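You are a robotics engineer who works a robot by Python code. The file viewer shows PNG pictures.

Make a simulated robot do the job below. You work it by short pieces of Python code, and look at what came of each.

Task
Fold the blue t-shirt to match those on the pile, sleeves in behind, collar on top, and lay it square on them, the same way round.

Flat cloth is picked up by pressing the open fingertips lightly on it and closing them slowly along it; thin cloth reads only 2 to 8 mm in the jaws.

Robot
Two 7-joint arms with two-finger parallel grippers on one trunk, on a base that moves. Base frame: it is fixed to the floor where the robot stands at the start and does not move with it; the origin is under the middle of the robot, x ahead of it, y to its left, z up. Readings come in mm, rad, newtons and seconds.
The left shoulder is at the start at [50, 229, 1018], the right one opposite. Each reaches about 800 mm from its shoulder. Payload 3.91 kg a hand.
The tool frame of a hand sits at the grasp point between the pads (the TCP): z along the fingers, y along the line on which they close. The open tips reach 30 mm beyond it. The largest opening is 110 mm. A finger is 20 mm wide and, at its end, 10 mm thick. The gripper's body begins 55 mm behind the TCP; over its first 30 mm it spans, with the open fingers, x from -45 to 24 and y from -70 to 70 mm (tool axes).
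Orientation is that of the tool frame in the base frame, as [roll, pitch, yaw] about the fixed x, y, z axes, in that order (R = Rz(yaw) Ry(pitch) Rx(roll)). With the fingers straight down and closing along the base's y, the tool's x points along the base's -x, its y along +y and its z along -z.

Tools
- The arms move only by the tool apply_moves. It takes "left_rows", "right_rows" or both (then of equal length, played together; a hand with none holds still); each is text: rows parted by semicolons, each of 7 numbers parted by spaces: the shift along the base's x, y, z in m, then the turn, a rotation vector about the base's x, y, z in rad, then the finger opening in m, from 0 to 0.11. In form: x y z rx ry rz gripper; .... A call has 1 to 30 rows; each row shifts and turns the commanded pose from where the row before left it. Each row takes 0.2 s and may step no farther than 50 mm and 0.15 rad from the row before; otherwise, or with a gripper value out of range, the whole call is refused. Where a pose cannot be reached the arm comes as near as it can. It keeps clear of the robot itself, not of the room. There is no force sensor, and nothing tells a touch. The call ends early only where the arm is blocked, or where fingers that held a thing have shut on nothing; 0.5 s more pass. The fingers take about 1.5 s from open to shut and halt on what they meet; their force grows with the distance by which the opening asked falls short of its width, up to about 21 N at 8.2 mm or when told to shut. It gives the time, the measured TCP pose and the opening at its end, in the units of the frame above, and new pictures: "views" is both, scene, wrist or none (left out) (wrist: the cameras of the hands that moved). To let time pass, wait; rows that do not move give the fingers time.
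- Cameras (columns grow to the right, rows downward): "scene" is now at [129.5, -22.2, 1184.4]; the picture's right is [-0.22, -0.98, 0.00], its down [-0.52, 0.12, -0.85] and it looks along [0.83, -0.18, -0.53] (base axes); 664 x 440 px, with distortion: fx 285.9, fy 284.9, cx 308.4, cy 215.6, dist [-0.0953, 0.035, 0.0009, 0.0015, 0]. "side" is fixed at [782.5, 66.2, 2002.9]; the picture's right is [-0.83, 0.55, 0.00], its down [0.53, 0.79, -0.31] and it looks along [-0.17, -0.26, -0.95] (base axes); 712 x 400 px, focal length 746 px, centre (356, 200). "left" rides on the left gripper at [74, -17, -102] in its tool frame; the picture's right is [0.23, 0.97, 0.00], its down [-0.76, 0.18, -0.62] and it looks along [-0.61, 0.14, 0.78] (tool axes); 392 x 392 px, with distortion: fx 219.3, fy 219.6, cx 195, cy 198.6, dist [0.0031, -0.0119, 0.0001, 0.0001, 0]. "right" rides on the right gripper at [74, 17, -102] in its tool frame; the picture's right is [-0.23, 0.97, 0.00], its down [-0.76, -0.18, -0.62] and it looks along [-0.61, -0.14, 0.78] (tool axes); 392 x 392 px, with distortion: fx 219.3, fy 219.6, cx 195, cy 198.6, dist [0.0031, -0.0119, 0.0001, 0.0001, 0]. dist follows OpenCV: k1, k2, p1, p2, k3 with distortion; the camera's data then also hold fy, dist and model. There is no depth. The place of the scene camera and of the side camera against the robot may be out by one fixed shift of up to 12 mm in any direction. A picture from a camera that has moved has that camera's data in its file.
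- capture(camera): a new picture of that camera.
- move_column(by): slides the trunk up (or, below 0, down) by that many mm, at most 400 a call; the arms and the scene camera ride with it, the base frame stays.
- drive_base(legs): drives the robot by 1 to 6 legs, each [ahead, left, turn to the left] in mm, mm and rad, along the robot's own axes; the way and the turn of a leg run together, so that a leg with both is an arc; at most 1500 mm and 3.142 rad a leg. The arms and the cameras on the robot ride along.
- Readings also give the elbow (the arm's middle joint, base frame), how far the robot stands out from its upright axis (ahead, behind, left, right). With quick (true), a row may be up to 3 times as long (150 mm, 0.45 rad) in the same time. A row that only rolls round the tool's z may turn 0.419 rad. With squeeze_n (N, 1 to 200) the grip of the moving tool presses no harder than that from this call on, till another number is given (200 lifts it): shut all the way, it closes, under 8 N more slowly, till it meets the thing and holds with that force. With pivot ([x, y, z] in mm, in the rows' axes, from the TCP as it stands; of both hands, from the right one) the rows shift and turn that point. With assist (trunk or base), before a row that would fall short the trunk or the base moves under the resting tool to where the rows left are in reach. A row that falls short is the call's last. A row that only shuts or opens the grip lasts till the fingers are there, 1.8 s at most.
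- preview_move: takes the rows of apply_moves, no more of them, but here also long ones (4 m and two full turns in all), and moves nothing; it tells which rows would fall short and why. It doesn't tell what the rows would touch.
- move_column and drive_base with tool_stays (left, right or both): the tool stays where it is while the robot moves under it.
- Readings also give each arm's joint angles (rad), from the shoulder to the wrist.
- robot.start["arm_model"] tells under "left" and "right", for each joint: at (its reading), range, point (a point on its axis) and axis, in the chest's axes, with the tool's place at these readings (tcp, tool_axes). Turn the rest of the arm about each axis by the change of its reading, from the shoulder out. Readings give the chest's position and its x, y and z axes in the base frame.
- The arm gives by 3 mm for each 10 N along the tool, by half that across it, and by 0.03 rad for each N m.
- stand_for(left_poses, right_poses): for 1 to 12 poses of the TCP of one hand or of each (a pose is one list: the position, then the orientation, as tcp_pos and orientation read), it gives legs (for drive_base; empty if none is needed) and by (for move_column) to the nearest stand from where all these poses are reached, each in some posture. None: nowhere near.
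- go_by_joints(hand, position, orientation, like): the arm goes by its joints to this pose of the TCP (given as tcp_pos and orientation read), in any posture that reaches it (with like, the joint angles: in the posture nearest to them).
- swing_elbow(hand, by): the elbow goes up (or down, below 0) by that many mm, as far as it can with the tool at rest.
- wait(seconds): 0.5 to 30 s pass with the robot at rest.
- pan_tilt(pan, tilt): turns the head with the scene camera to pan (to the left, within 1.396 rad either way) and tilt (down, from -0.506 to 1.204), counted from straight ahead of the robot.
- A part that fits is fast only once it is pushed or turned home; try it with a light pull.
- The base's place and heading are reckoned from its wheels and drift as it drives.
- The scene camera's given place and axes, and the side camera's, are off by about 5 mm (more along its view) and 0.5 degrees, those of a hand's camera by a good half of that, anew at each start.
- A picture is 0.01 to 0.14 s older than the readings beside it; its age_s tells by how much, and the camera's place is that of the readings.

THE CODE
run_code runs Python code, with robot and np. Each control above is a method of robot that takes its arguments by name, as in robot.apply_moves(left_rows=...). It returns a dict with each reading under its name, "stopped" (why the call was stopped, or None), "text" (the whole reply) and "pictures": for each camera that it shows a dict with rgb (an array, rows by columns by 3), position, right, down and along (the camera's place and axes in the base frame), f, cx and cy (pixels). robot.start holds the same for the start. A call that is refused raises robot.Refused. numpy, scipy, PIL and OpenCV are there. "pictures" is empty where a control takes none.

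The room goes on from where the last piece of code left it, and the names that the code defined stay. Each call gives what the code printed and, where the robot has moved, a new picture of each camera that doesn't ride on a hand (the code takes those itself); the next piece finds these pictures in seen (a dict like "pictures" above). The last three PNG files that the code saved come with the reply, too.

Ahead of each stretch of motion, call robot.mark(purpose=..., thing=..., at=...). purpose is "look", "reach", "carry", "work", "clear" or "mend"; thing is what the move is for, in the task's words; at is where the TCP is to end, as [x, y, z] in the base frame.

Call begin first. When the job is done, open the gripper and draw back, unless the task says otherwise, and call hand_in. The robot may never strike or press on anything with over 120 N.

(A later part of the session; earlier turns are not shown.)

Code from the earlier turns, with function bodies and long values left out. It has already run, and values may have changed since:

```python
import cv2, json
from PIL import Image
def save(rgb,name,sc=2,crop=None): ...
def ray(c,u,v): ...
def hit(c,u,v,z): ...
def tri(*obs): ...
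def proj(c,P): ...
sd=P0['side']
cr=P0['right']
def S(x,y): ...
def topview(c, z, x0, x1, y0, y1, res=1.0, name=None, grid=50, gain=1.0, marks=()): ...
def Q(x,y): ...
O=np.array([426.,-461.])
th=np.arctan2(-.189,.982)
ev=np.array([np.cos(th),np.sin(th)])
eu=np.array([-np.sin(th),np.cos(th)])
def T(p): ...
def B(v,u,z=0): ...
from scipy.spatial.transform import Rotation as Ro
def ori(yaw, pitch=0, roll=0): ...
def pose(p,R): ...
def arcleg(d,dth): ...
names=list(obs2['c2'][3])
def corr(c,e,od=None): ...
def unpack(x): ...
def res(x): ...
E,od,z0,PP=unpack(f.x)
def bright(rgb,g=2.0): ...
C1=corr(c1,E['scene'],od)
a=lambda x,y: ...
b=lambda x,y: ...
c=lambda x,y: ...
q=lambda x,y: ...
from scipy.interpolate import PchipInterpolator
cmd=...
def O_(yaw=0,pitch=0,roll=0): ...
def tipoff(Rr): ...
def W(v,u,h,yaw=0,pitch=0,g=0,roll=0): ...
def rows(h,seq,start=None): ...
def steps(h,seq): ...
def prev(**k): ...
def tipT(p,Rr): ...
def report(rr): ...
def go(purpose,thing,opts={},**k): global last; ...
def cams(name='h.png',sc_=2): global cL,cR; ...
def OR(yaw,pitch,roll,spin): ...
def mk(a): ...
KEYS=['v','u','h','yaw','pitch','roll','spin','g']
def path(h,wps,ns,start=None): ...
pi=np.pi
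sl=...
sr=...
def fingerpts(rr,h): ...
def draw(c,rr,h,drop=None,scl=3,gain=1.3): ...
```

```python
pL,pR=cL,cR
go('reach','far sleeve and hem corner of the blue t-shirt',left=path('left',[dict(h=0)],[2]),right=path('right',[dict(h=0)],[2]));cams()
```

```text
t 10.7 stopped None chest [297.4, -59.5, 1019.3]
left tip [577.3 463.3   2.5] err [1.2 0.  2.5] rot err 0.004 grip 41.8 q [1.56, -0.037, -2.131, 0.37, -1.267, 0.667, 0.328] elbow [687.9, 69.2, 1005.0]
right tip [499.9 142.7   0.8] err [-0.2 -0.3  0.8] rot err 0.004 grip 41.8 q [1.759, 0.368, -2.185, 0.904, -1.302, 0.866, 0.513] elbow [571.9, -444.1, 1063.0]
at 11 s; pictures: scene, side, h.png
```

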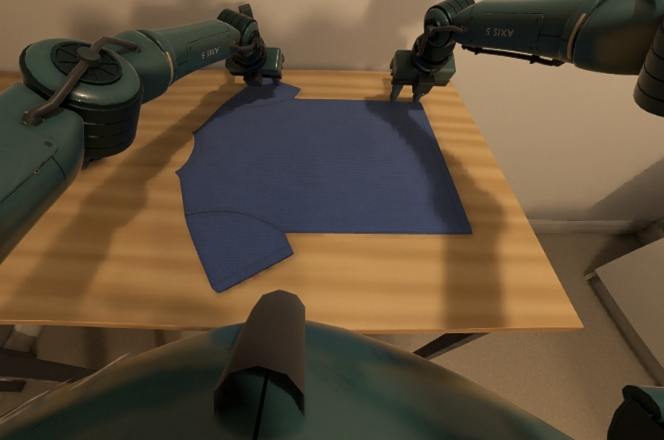

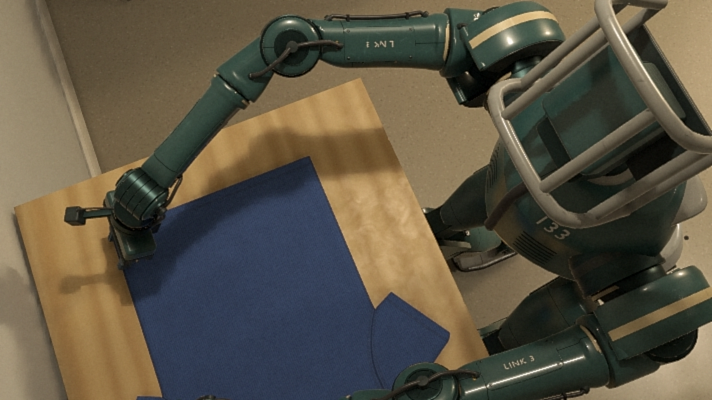

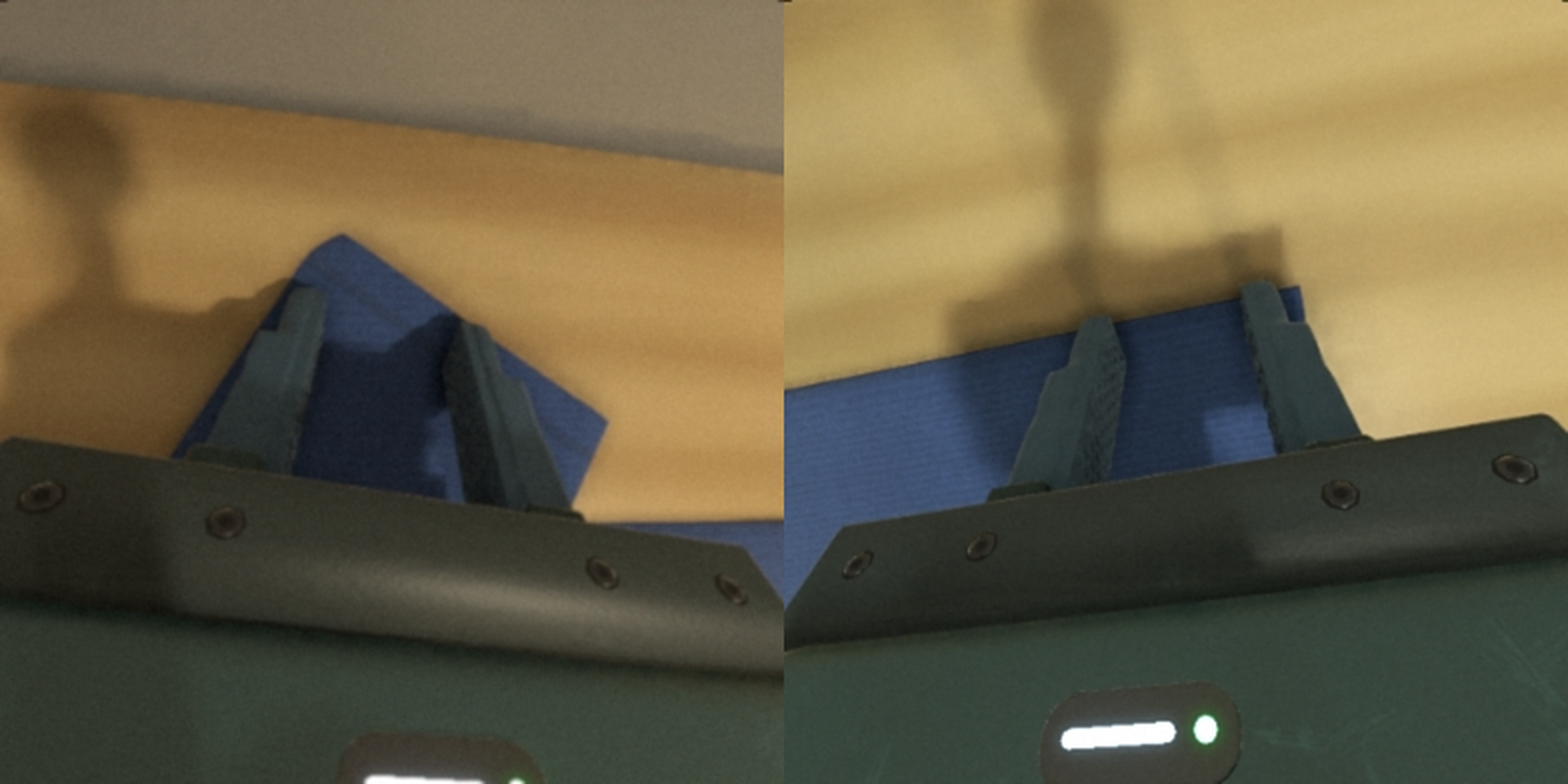

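```python
ql=path('left',[dict(h=-0.5),dict(g=6),dict(g=0),dict(g=0)],[1,6,1,2])
qr=path('right',[dict(h=-3),dict(g=6,u=156),dict(g=0,u=158),dict(g=0)],[1,6,1,2])
go('reach','far sleeve and hem corner of the blue t-shirt',left=ql,right=qr);cams()
```

```text
t 13.4 stopped None chest [297.4, -59.6, 1019.3]
left tip [576.9 462.2   2.7] err [ 0.5 -0.8  3.1] rot err 0.009 grip 3.6 q [1.564, -0.031, -2.133, 0.384, -1.271, 0.66, 0.337] elbow [688.8, 71.0, 1006.1]
right tip [499.9 158.3  -2.3] err [-0.1  0.3  0.7] rot err 0.002 grip 7.2 q [1.752, 0.335, -2.187, 0.897, -1.309, 0.867, 0.546] elbow [577.0, -434.9, 1062.1]
at 13 s; pictures: scene, side, h.png
```

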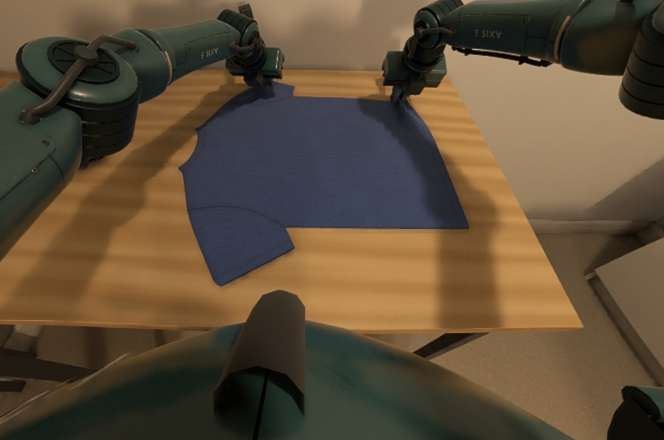

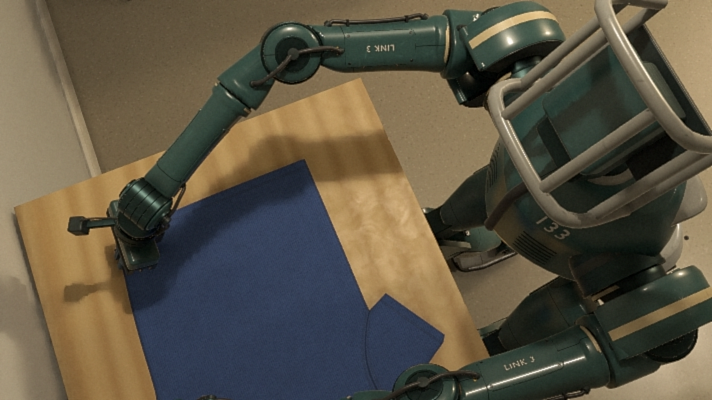

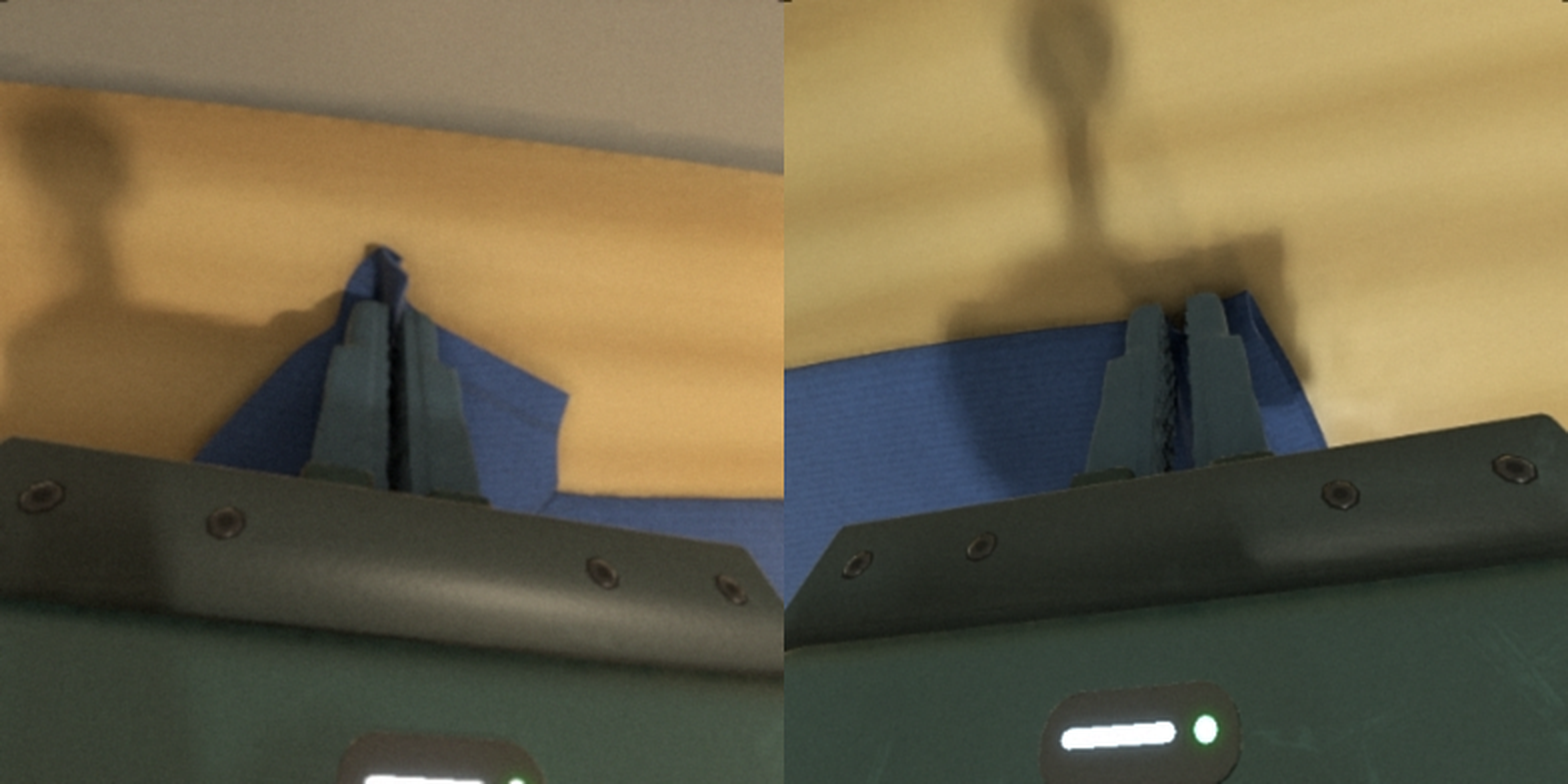

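```python
def topT(c,z=784,v0=0,v1=680,u0=0,u1=720,res=.75,name=None,grid=50,gain=1.3,marks=()):
    vs=np.arange(v1,v0,-res);us=np.arange(u1,u0,-res)
    V,U=np.meshgrid(vs,us,indexing='ij')
    P=np.concatenate([O+V[...,None]*ev+U[...,None]*eu,np.full(V.shape+(1,),float(z))],-1)
    uv=proj(c,P).astype(np.float32)
    dd=(P-np.array(c['position']));al=dd@np.array(c['along']);bad=al<.45*np.linalg.norm(dd,axis=-1)
    im=cv2.remap(bright(c['rgb'],gain),uv[...,0],uv[...,1],cv2.INTER_CUBIC);im[bad]=0
    if grid:
        ov=im.copy()
        for x in range(int(np.ceil(v0/grid)*grid),int(v1),grid): cv2.line(ov,(0,int((v1-x)/res)),(im.shape[1],int((v1-x)/res)),(255,255,255),1)
        for y in range(int(np.ceil(u0/grid)*grid),int(u1),grid): cv2.line(ov,(int((u1-y)/res),0),(int((u1-y)/res),im.shape[0]),(255,255,255),1)
        im=cv2.addWeighted(im,.78,ov,.22,0)
        for x in range(int(np.ceil(v0/grid)*grid),int(v1),grid): cv2.putText(im,str(x),(2,int((v1-x)/res)-2),0,.42,(255,0,0),1)
        for y in range(int(np.ceil(u0/grid)*grid),int(u1),grid): cv2.putText(im,str(y),(int((u1-y)/res)+2,12),0,.42,(255,0,0),1)
    for m in marks: cv2.circle(im,(int((u1-m[1])/res),int((v1-m[0])/res)),4,(255,0,0),1)
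    if name: Image.fromarray(im).save(name)
    return im
def SC(): return corr(robot.capture(camera='scene')['pictures']['scene'],E['scene'])
def SD(): return corr(robot.capture(camera='side')['pictures']['side'],E['side'])
def both(name='t.png',z=784,**k):
    Image.fromarray(np.hstack([topT(SC(),z,**k),topT(SD(),z,**k)])).save(name)
both(marks=[T(PP[n]) for n in names])
```

```text
at 13 s; pictures: t.png
```

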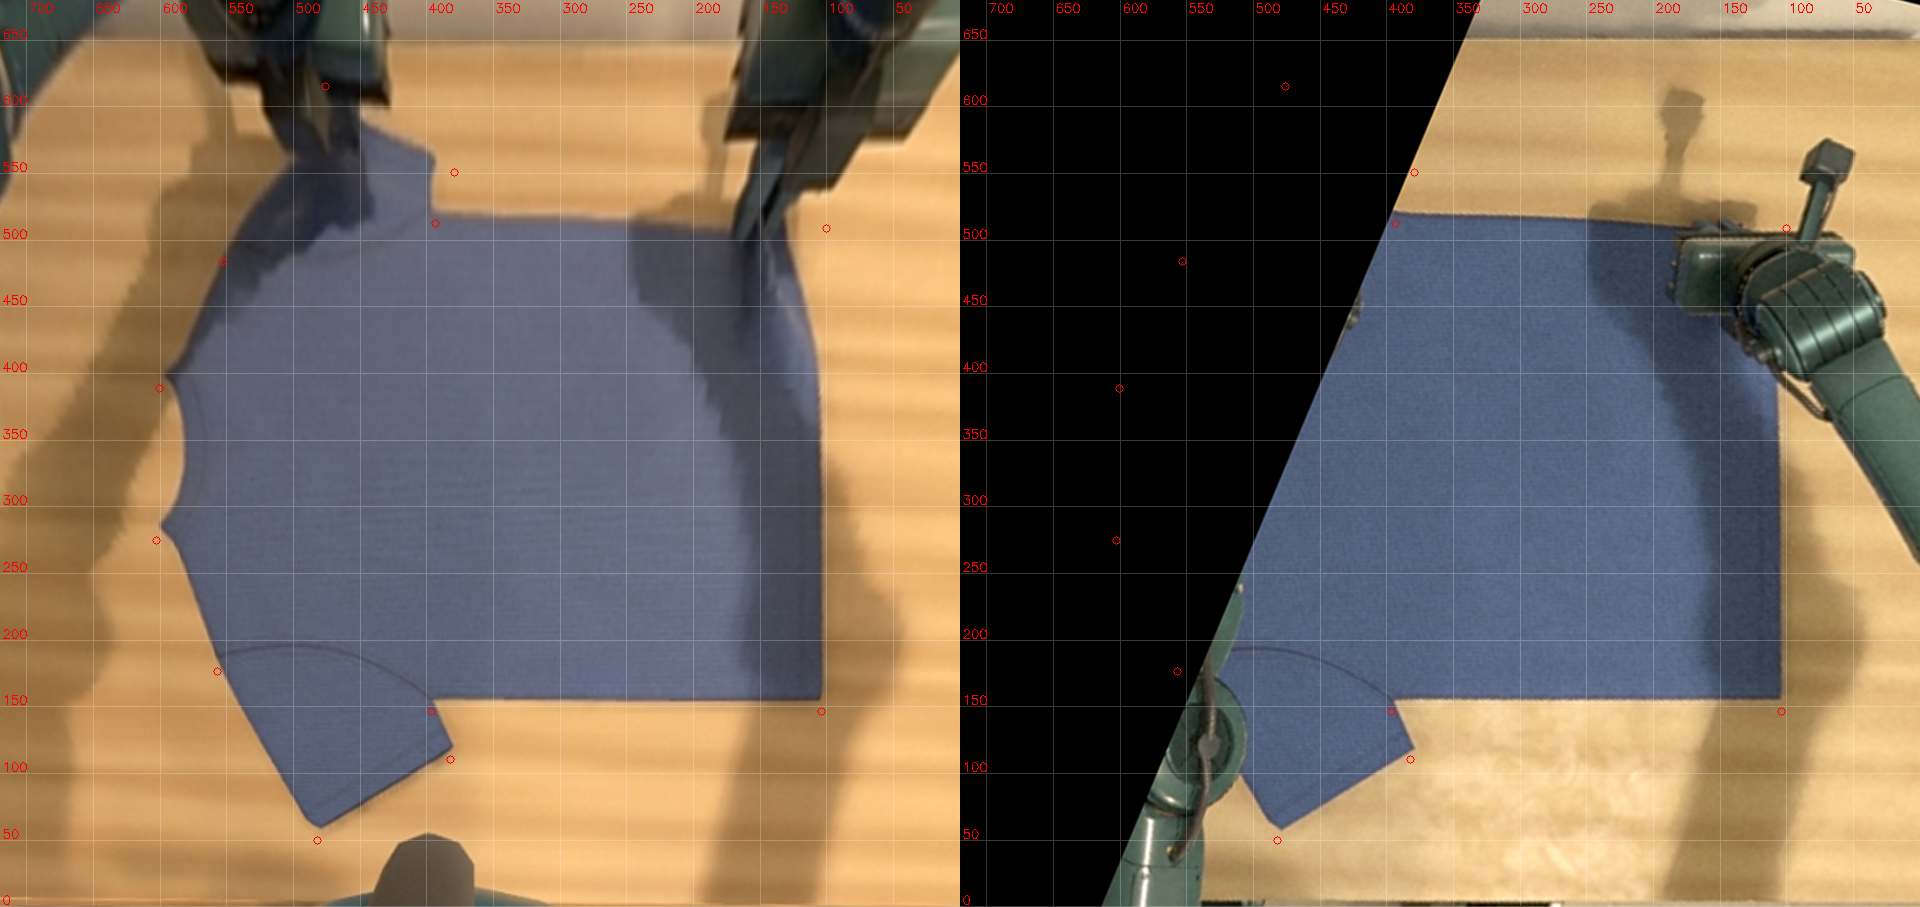

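```python
def arcpath(h,end,H,n,skew=1.0):
    a0=cmd[h]['a'].copy();a1=a0.copy()
    for k,x in end.items(): a1[KEYS.index(k)]=x
    o=[]
    for i in range(1,n+1):
        t=i/n;s_=.5*(1-np.cos(pi*t))*.8+.2*t;a=a0+(a1-a0)*s_
        a[2]=a0[2]+(a1[2]-a0[2])*t+H*np.sin(pi*t**skew)
        o.append(mk(a))
    return o
ql=arcpath('left',dict(v=305,u=463,h=28,yaw=0,pitch=1.0),78,15)
qr=arcpath('right',dict(v=374,u=154,h=22,pitch=1.0),34,15)
prev(left=ql,right=qr)
go('work','far side of the blue t-shirt',left=ql,right=qr);cams();both()
```

```text
{'left': (np.float64(27.1), 0.031), 'right': (np.float64(13.8), 0.053)}
every row is in reach
t 17.0 stopped None chest [297.7, -59.6, 1017.4]
left tip [305.8 463.1  28.5] err [0.9 0.  0.6] rot err 0.004 grip 3.6 q [1.922, 0.429, -2.232, 2.175, -2.63, 1.312, 2.115] elbow [682.0, 216.0, 1105.0]
right tip [374.1 154.2  21.9] err [ 0.1  0.1 -0.1] rot err 0.004 grip 7.4 q [1.78, 0.873, -2.126, 2.025, -2.763, 0.984, 1.721] elbow [467.0, -555.9, 1051.2]
at 17 s; pictures: scene, side, h.png, t.png
```

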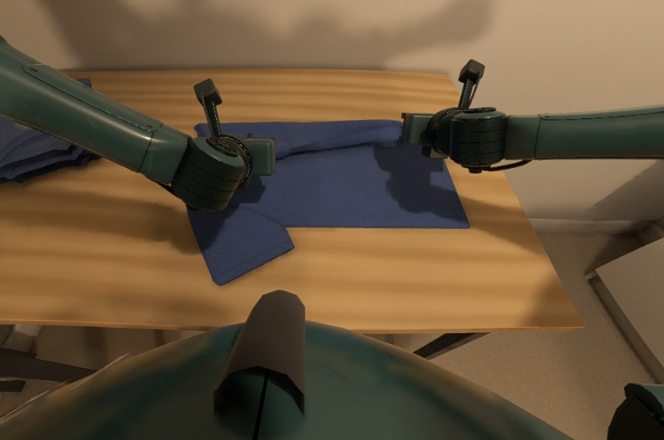

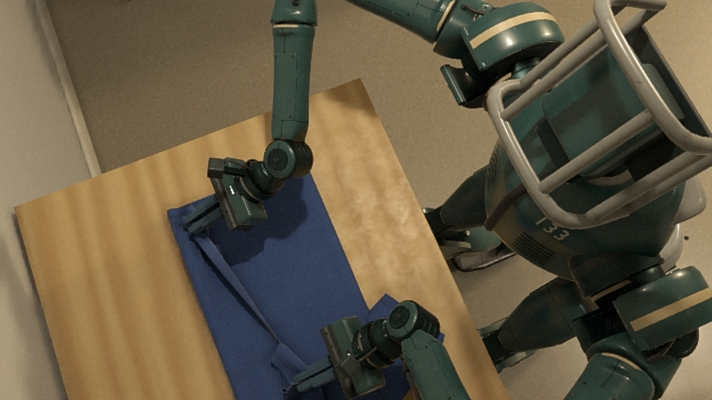

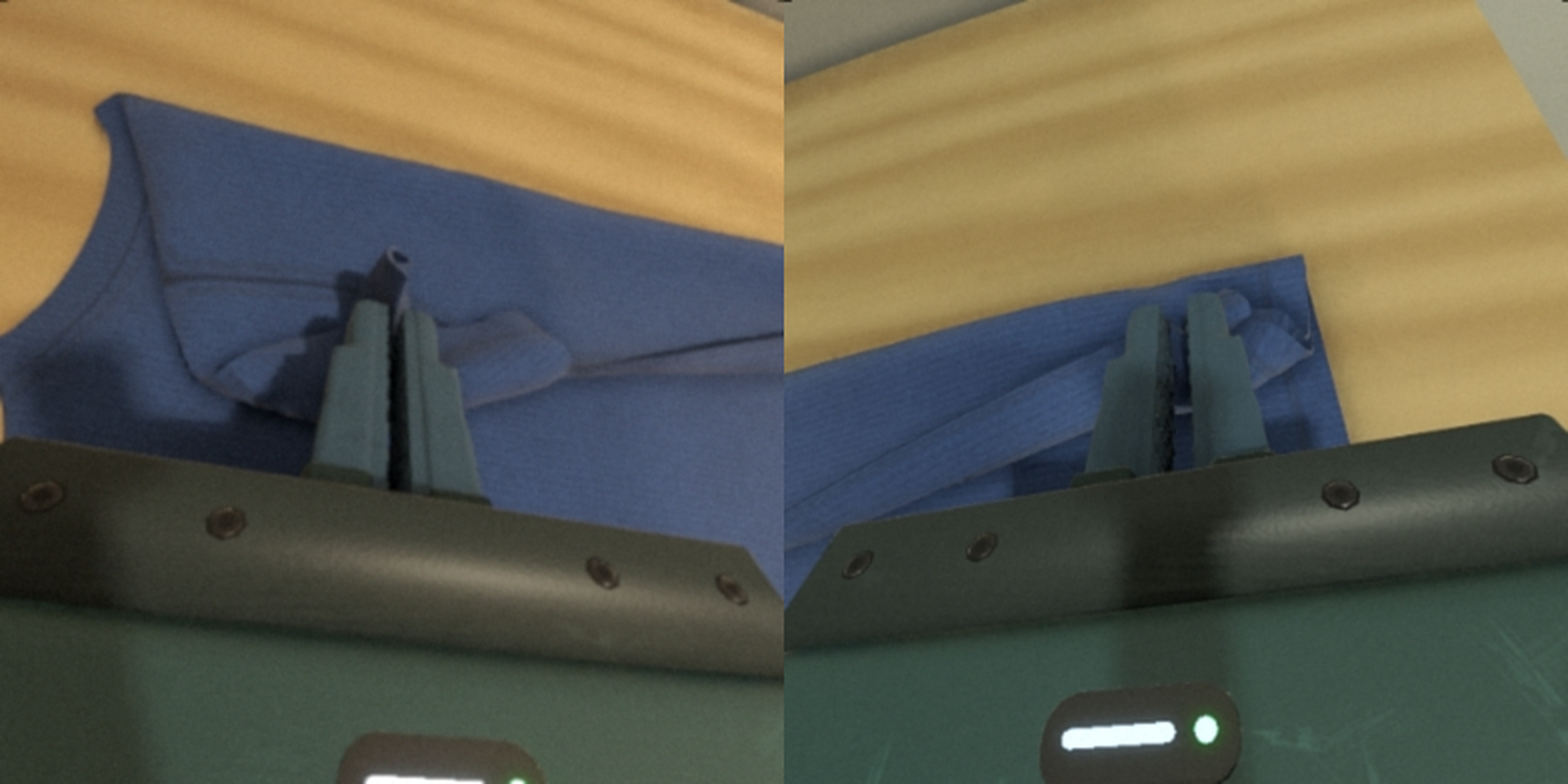

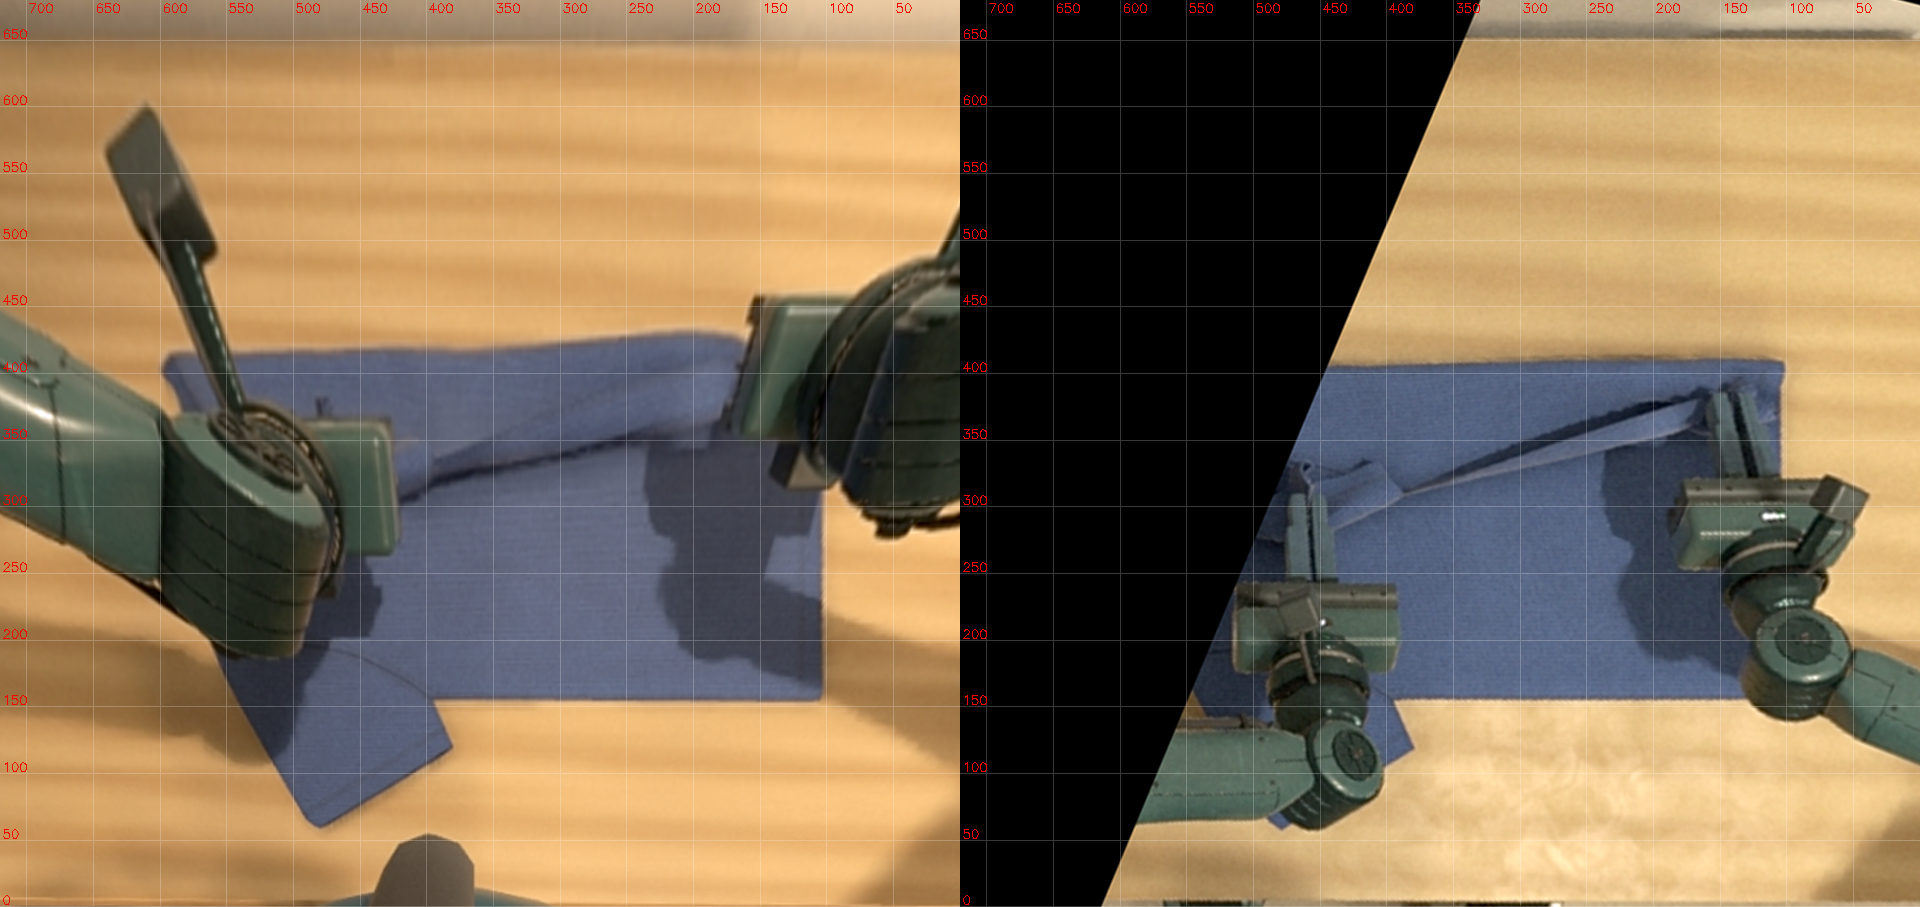

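```python
ql=path('left',[dict(v=375,h=28,pitch=.82),dict(v=415,h=10,pitch=.72),dict(v=417,h=3.5)],[4,3,1])
qr=path('right',[dict(v=415,h=22,pitch=.65),dict(v=441,h=6,pitch=.45,u=156),dict(v=443,h=-1.5)],[4,3,1])
prev(left=ql,right=qr)
go('mend','far side of the blue t-shirt',left=ql,right=qr);cams();both()
```

```text
{'left': (np.float64(20.6), 0.05), 'right': (np.float64(13.6), 0.097)}
every row is in reach
t 19.2 stopped None chest [297.1, -59.6, 1019.1]
left tip [417.6 461.8   6.4] err [ 0.3 -1.2  2.9] rot err 0.009 grip 3.4 q [1.88, 0.339, -2.201, 1.588, -2.108, 0.871, 1.578] elbow [689.0, 188.0, 1098.0]
right tip [443.1 156.8  -0.9] err [0.1 0.8 0.5] rot err 0.005 grip 7.2 q [1.799, 0.539, -2.094, 1.302, -1.606, 0.906, 0.824] elbow [541.1, -486.9, 1071.8]
at 19 s; pictures: scene, side, h.png, t.png
```

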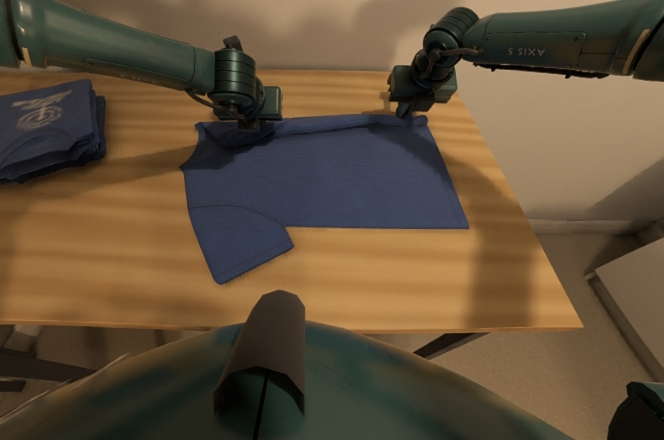

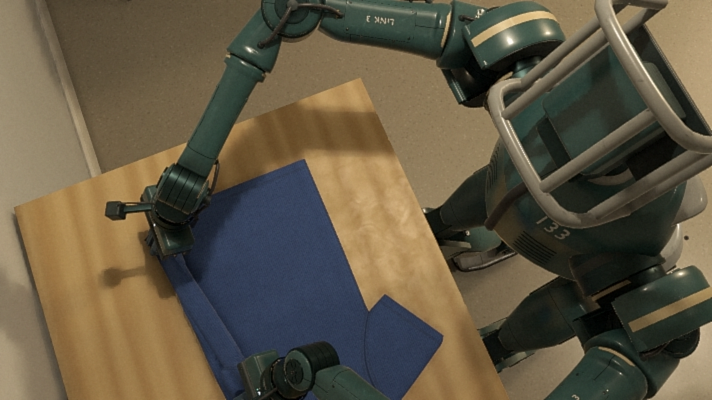

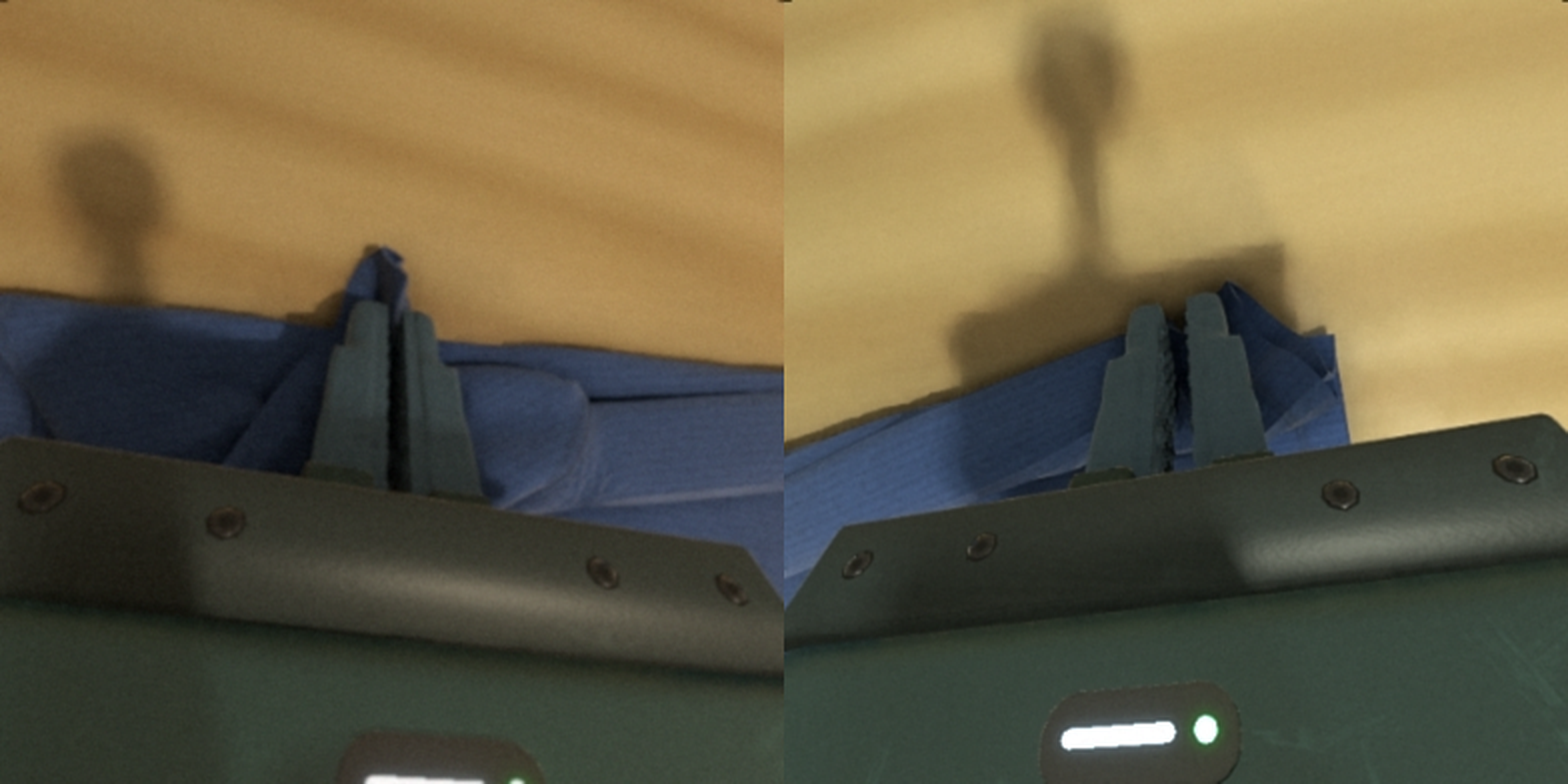

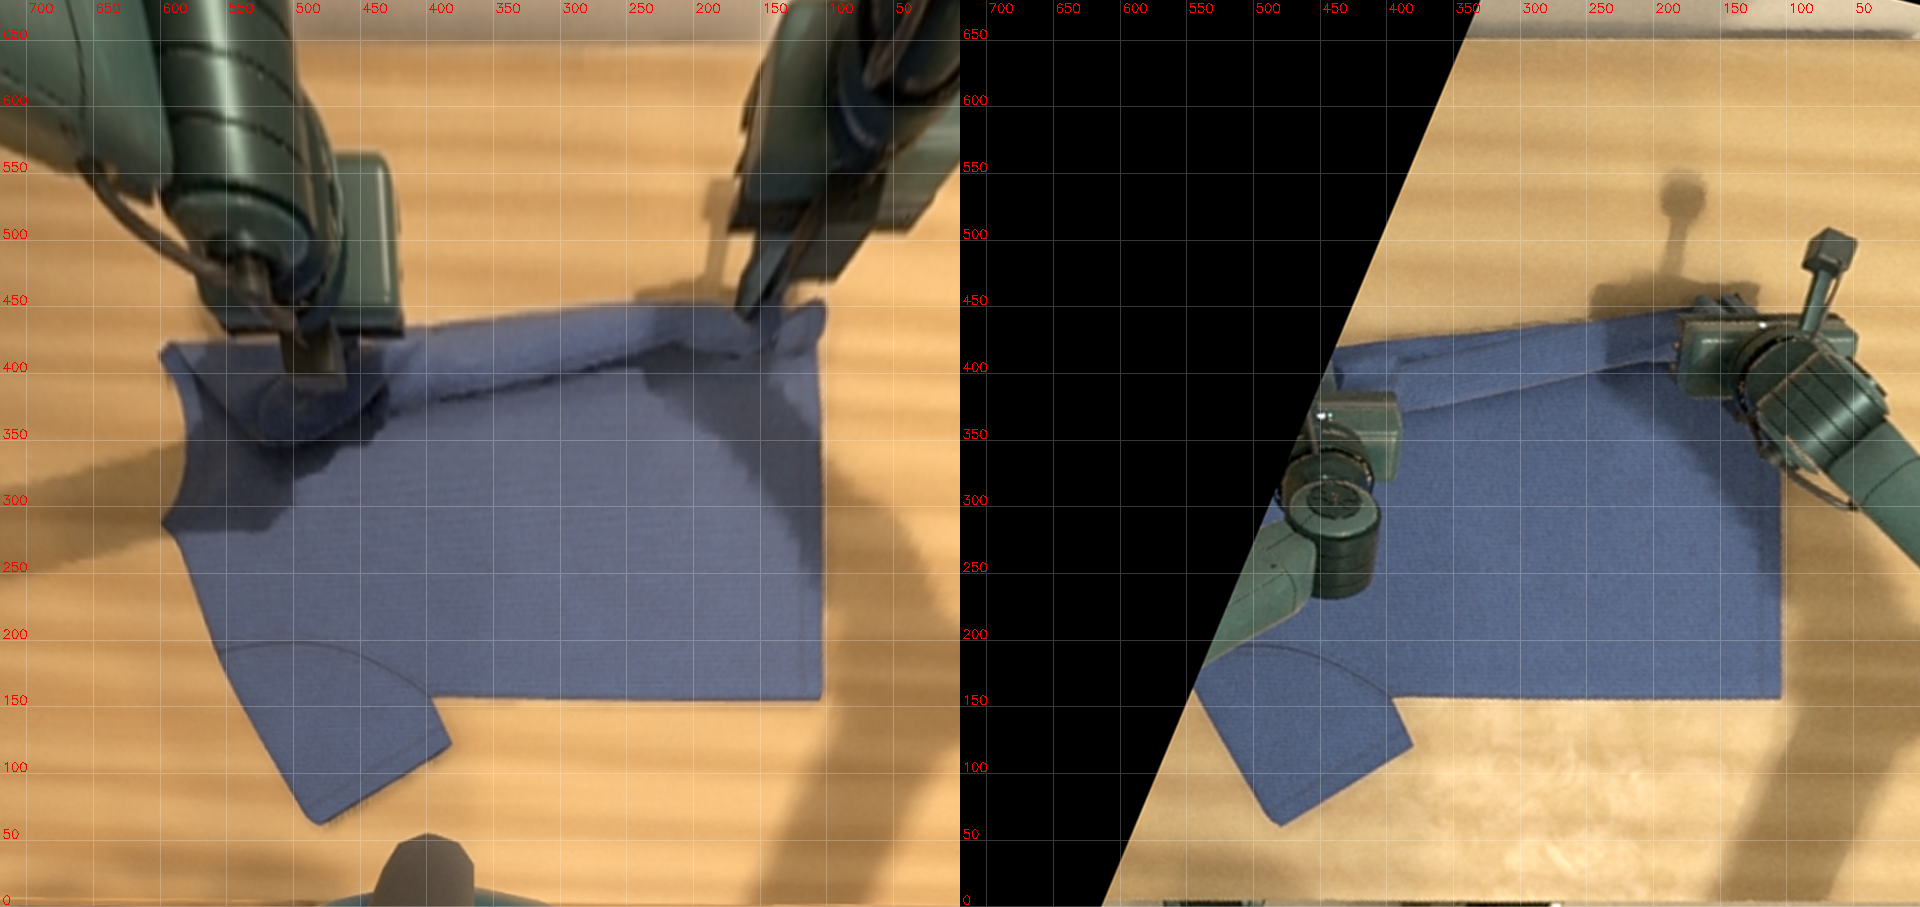

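```python
ql=path('left',[dict(v=422,h=10),dict(v=436,h=9),dict(v=438,h=4)],[1,3,1])
qr=path('right',[dict(v=455,h=5),dict(v=498,h=4),dict(v=503,h=-2.5)],[1,3,1])
ql+=path('left',[dict(g=40)],[6],ql[-1]);qr+=path('right',[dict(g=42,u=141)],[6],qr[-1])
go('mend','far side of the blue t-shirt',left=ql,right=qr);cams();both()
```

```text
t 21.7 stopped None chest [297.5, -59.6, 1018.9]
left tip [437.9 462.8   5.1] err [-0.3 -0.1  1.1] rot err 0.005 grip 40.0 q [1.85, 0.316, -2.189, 1.491, -2.065, 0.845, 1.501] elbow [691.9, 180.1, 1091.2]
right tip [502.5 142.4  -2.1] err [-0.3  1.3  0.4] rot err 0.004 grip 41.6 q [1.679, 0.396, -1.998, 0.881, -1.466, 0.939, 0.524] elbow [570.9, -450.0, 1042.2]
at 22 s; pictures: scene, side, h.png, t.png
```

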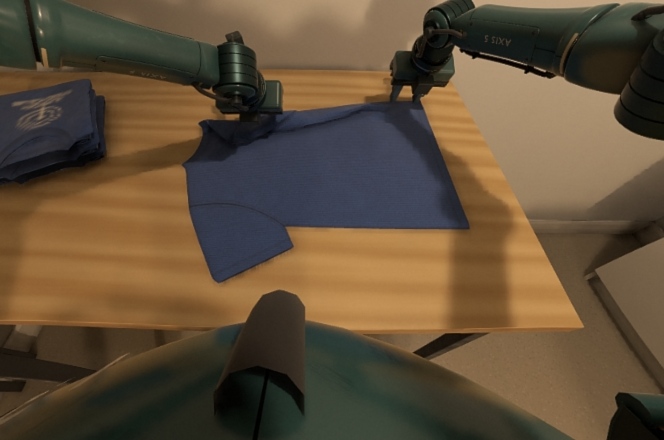

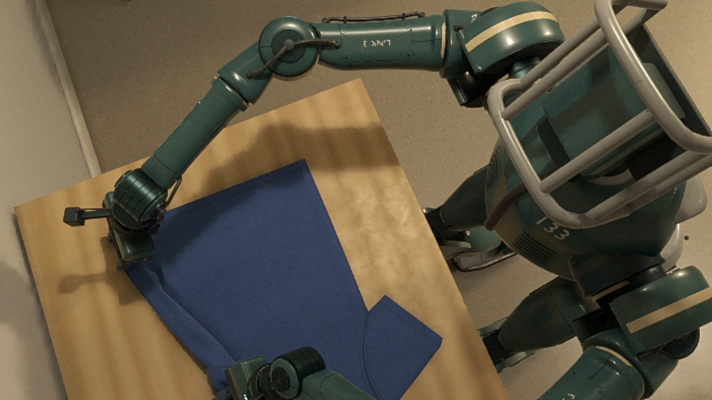

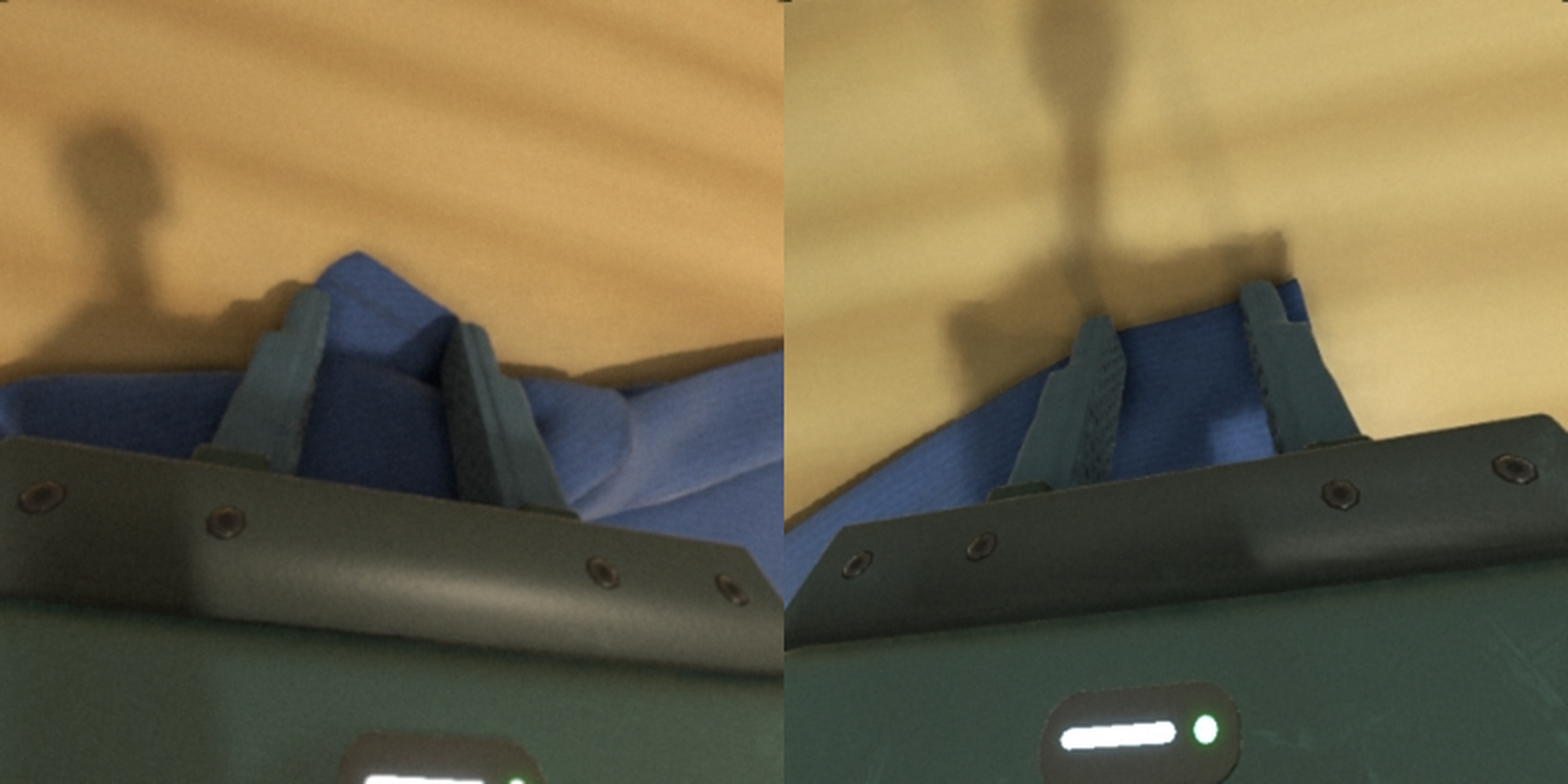

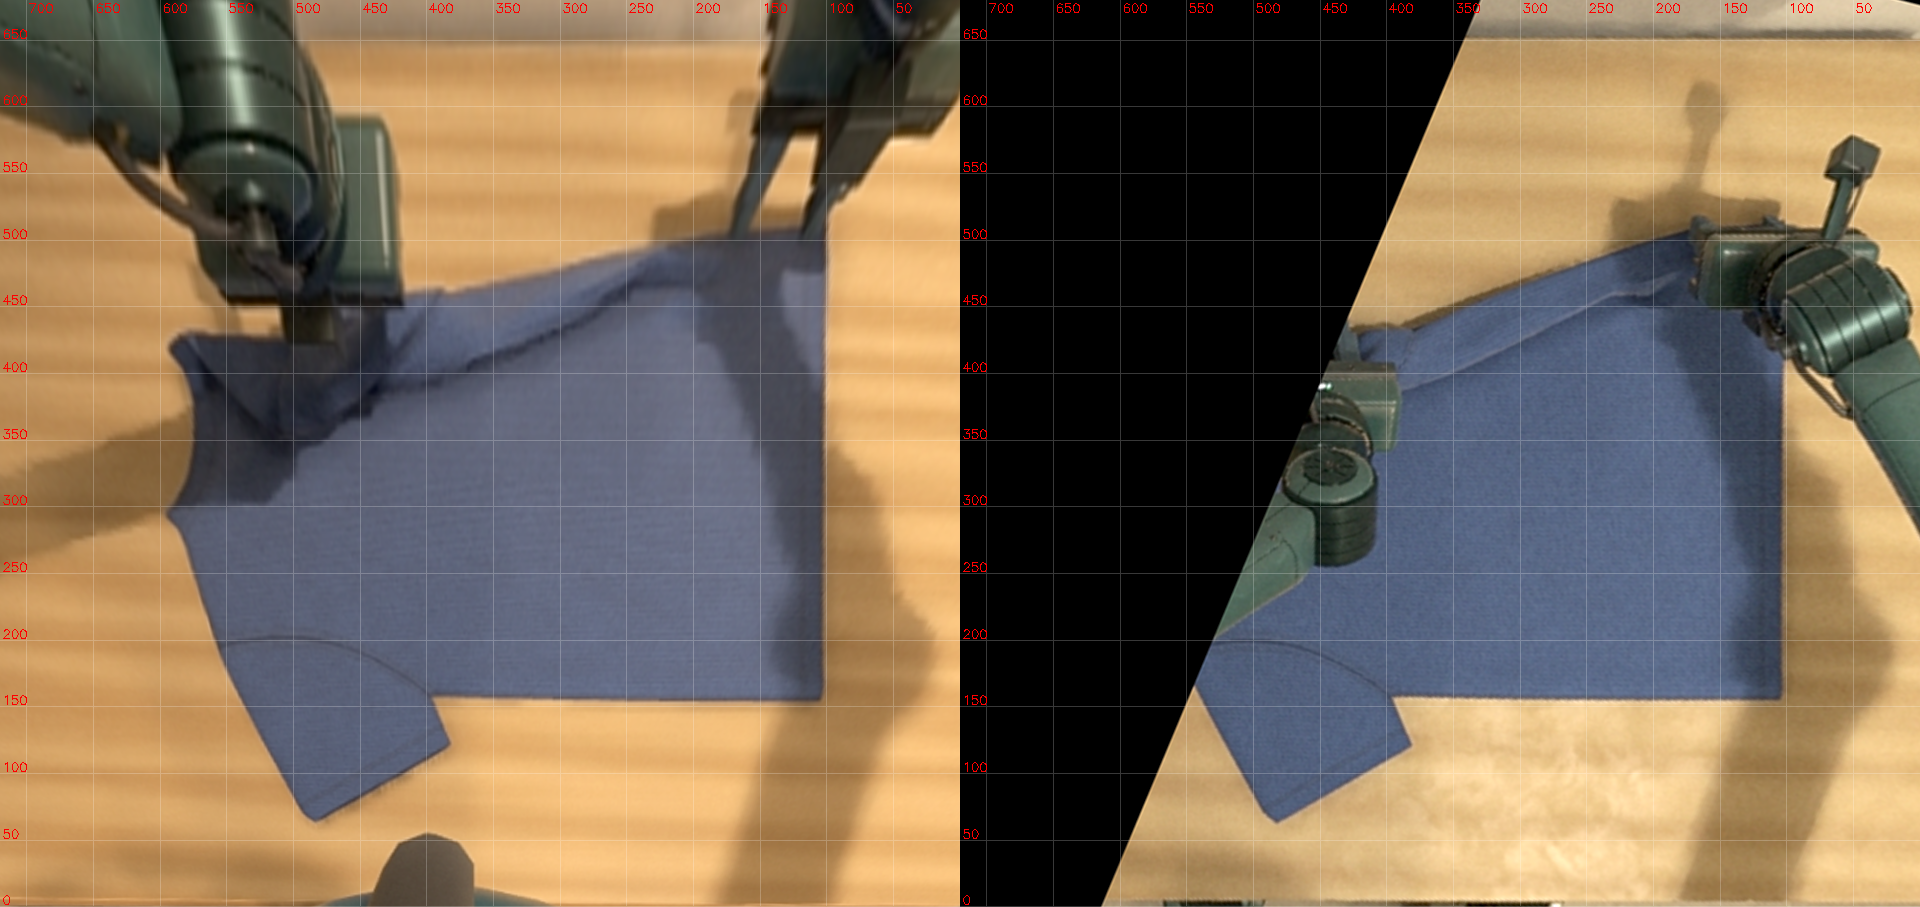

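```python
h2=lambda c,x,y,z:T(hit(c,x/2-.5,y/2-.5,z))
feet=[h2(C1,*p,0) for p in[(527,520),(661,503),(521,415)]];print('feet',feet,np.mean(feet,0))
for z in(420,450,480,520):
    pts=np.array([h2(C1,*p,z) for p in[(498,328),(515,360),(550,378),(585,383),(625,372),(655,342)]])
    A=np.c_[2*pts,np.ones(len(pts))];x=np.linalg.lstsq(A,(pts**2).sum(1),rcond=None)[0]
    print(z,'seat centre',x[:2].round(),'r',np.sqrt(x[2]+x[0]**2+x[1]**2).round(),'front',pts[:,0].min())
for z in(350,400,450,500): print('knee',z,[hit(sd,*p,z).round() for p in[(509,198),(530,232),(616,341)]], 'cr top',hit(cr,240,0,z).round())
print('foot',[hit(sd,*p,60).round() for p in[(611,200),(570,232)]])
for p in[(358,251),(400,370),(320,365),(520,370)]: print(h2(cL,*p,786))
print(h2(cR,1295-784,278,780),h2(cR,1150-784,322,780))
```

```text
feet [array([142.9, 685.6]), array([243.8, 398. ]), array([425. , 782.2])] [270.56666667 621.93333333]
420 seat centre [358. 596.] r 147.0 front 213.7
450 seat centre [327. 587.] r 141.0 front 189.0
480 seat centre [297. 579.] r 135.0 front 164.3
520 seat centre [256. 568.] r 127.0 front 131.4
knee 350 [array([ 183., -191.,  350.]), array([193., -99., 350.]), array([188., 202., 350.])] cr top [240. -84. 350.]
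knee 400 [array([ 201., -183.,  400.]), array([211., -94., 400.]), array([206., 198., 400.])] cr top [242. -92. 400.]
knee 450 [array([ 220., -175.,  450.]), array([229., -89., 450.]), array([224., 194., 450.])] cr top [ 244. -100.  450.]
knee 500 [array([ 238., -168.,  500.]), array([246., -84., 500.]), array([242., 190., 500.])] cr top [ 246. -108.  500.]
foot [array([-151.,  -77.,   60.]), array([ -0., -68.,  60.])]
[472.8 477.5]
[433.6 455.4]
[430.2 483.5]
[442.  410.5]
[519.5  99.3] [515.3 150. ]
at 22 s; pictures: none, as the robot has not moved
```

```python
def robT(rr):
    x,y,a=rr['robot x, y, heading'];return np.r_[T([x,y]),a-th]
rob=robT(last);print(rob)
new=np.array([-150,352,.07])
def rot2(a): return np.array([[np.cos(a),-np.sin(a)],[np.sin(a),np.cos(a)]])
def pre(p,new,rob): return rot2(rob[2]-new[2])@(np.array(p)-new[:2])+rob[:2]
pl=pre([463,474],new,rob);pr_=pre([507,117],new,rob);dy=rob[2]-new[2];print(pl,pr_,dy)
ql=path('left',[dict(h=20),dict(v=pl[0],u=pl[1],h=32,yaw=dy,pitch=0,spin=pi/2,g=36)],[1,13])
qr=path('right',[dict(h=14),dict(v=pr_[0],u=pr_[1],h=25,yaw=dy,pitch=0,spin=-pi/2,g=36)],[1,13])
prev(left=ql+path('left',[dict(h=-2)],[1],ql[-1]),right=qr+path('right',[dict(h=-6)],[1],qr[-1]));
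```

```text
[-2.04600000e+02  3.69700000e+02 -1.86063756e-03]
[415.57738427 447.37246639] [433.83165246  88.13468762] -0.07186063756492789
{'left': (np.float64(34.0), 0.257), 'right': (np.float64(31.0), 0.224)}
every row is in reach
at 22 s; pictures: scene, side
```

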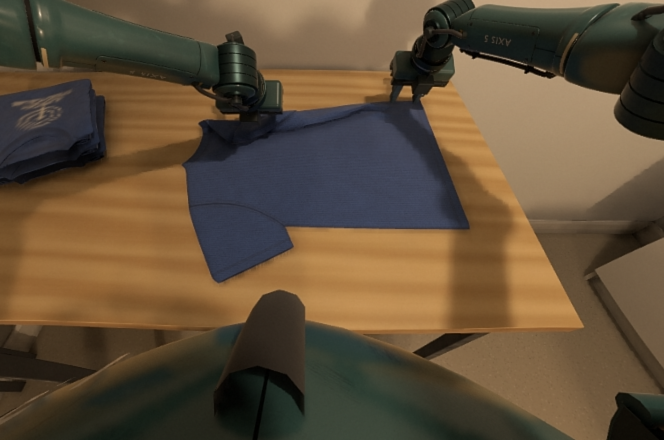

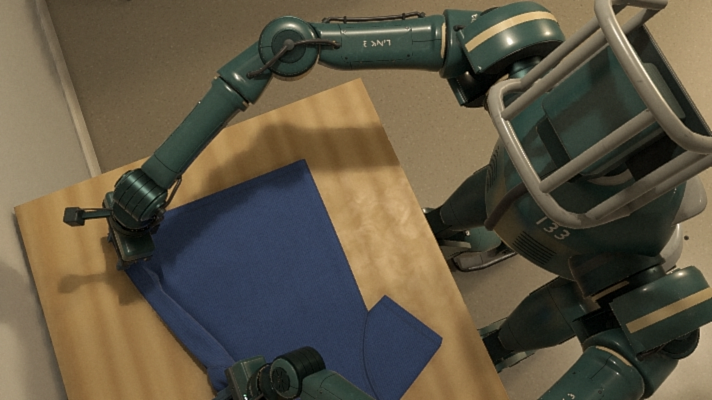

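```python
def path(h,wps,ns,start=None):
    a=(start or cmd[h])['a'].copy();A=[a.copy()]
    for w in wps:
        for k,x in w.items(): a[KEYS.index(k)]=x
        A.append(a.copy())
    A=np.array(A);t=np.r_[0,np.cumsum(ns)];tt=np.arange(1,t[-1]+1.)
    X=np.array([np.interp(tt,t,A[:,i]) for i in range(8)]).T
    if len(A)>2: X[:,:3]=PchipInterpolator(t,A[:,:3])(tt)
    return [mk(x) for x in X]
def resync(rr,dyaw):
    for h in cmd:
        p=np.array(rr[h+'_tcp_pos'],float);Rr=Ro.from_euler('xyz',rr[h+'_orientation']);a=cmd[h]['a'].copy()
        a[:3]=tipT(p,Rr);a[3]+=dyaw;cmd[h]=dict(p=p,R=Rr,g=cmd[h]['g'],a=a)
def drive(new,purpose,thing,**k):
    global last
    rob=robT(last);d=rot2(-rob[2])@(np.array(new[:2])-rob[:2]);leg=arcleg(d,new[2]-rob[2])
    tl=rot2(new[2]-rob[2])@(cmd['left']['a'][:2]-rob[:2])+new[:2]
    robot.mark(purpose=purpose,thing=thing,at=[float(x) for x in B(*tl,cmd['left']['p'][2])])
    last=robot.drive_base(legs=[leg],**k);r2=robT(last);print('leg',np.round(leg,3),'robot',r2)
    resync(last,0 if k else r2[2]-rob[2]);report(last)
ql=path('left',[dict(h=26),dict(v=pl[0],u=pl[1],h=40,yaw=dy,pitch=0,spin=pi/2,g=36)],[1,13])
qr=path('right',[dict(h=18),dict(v=pr_[0],u=pr_[1],h=30,yaw=dy,pitch=0,spin=-pi/2,g=36)],[1,13])
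print(steps('left',ql),steps('right',qr))
go('mend','far sleeve and hem corner of the blue t-shirt',left=ql,right=qr)
drive(new,'mend','far sleeve and hem corner of the blue t-shirt');cams();both()
```

```text
(np.float64(22.0), 0.138) (np.float64(20.5), 0.121)
t 25.1 stopped None chest [297.9, -59.5, 1017.1]
left tip [416.2 446.7  40.2] err [ 0.6 -0.9  0.2] rot err 0.007 grip 37.2 q [1.723, 0.052, -1.901, 0.674, -1.22, 1.496, -1.065] elbow [692.2, 95.0, 1058.0]
right tip [433.9  88.8  30.3] err [0.1 0.6 0.3] rot err 0.003 grip 35.8 q [1.689, 0.415, -1.861, 0.691, -1.316, 1.501, -1.244] elbow [568.2, -454.9, 1046.0]
leg [ 53.977 -19.554   0.072] robot [-1.48100000e+02  3.50500000e+02  7.01393624e-02]
t 26.3 stopped None chest [346.4, -87.0, 1017.5]
left tip [461.4 474.2  39.9] err [0. 0. 0.] rot err 0.0 grip 37.2 q [1.723, 0.056, -1.902, 0.679, -1.22, 1.494, -1.061] elbow [729.0, 97.0, 1057.8]
right tip [504.7 118.   29.7] err [0. 0. 0.] rot err 0.0 grip 35.8 q [1.689, 0.415, -1.861, 0.691, -1.316, 1.501, -1.243] elbow [644.0, -461.0, 1045.9]
at 26 s; pictures: scene, side, h.png, t.png
```

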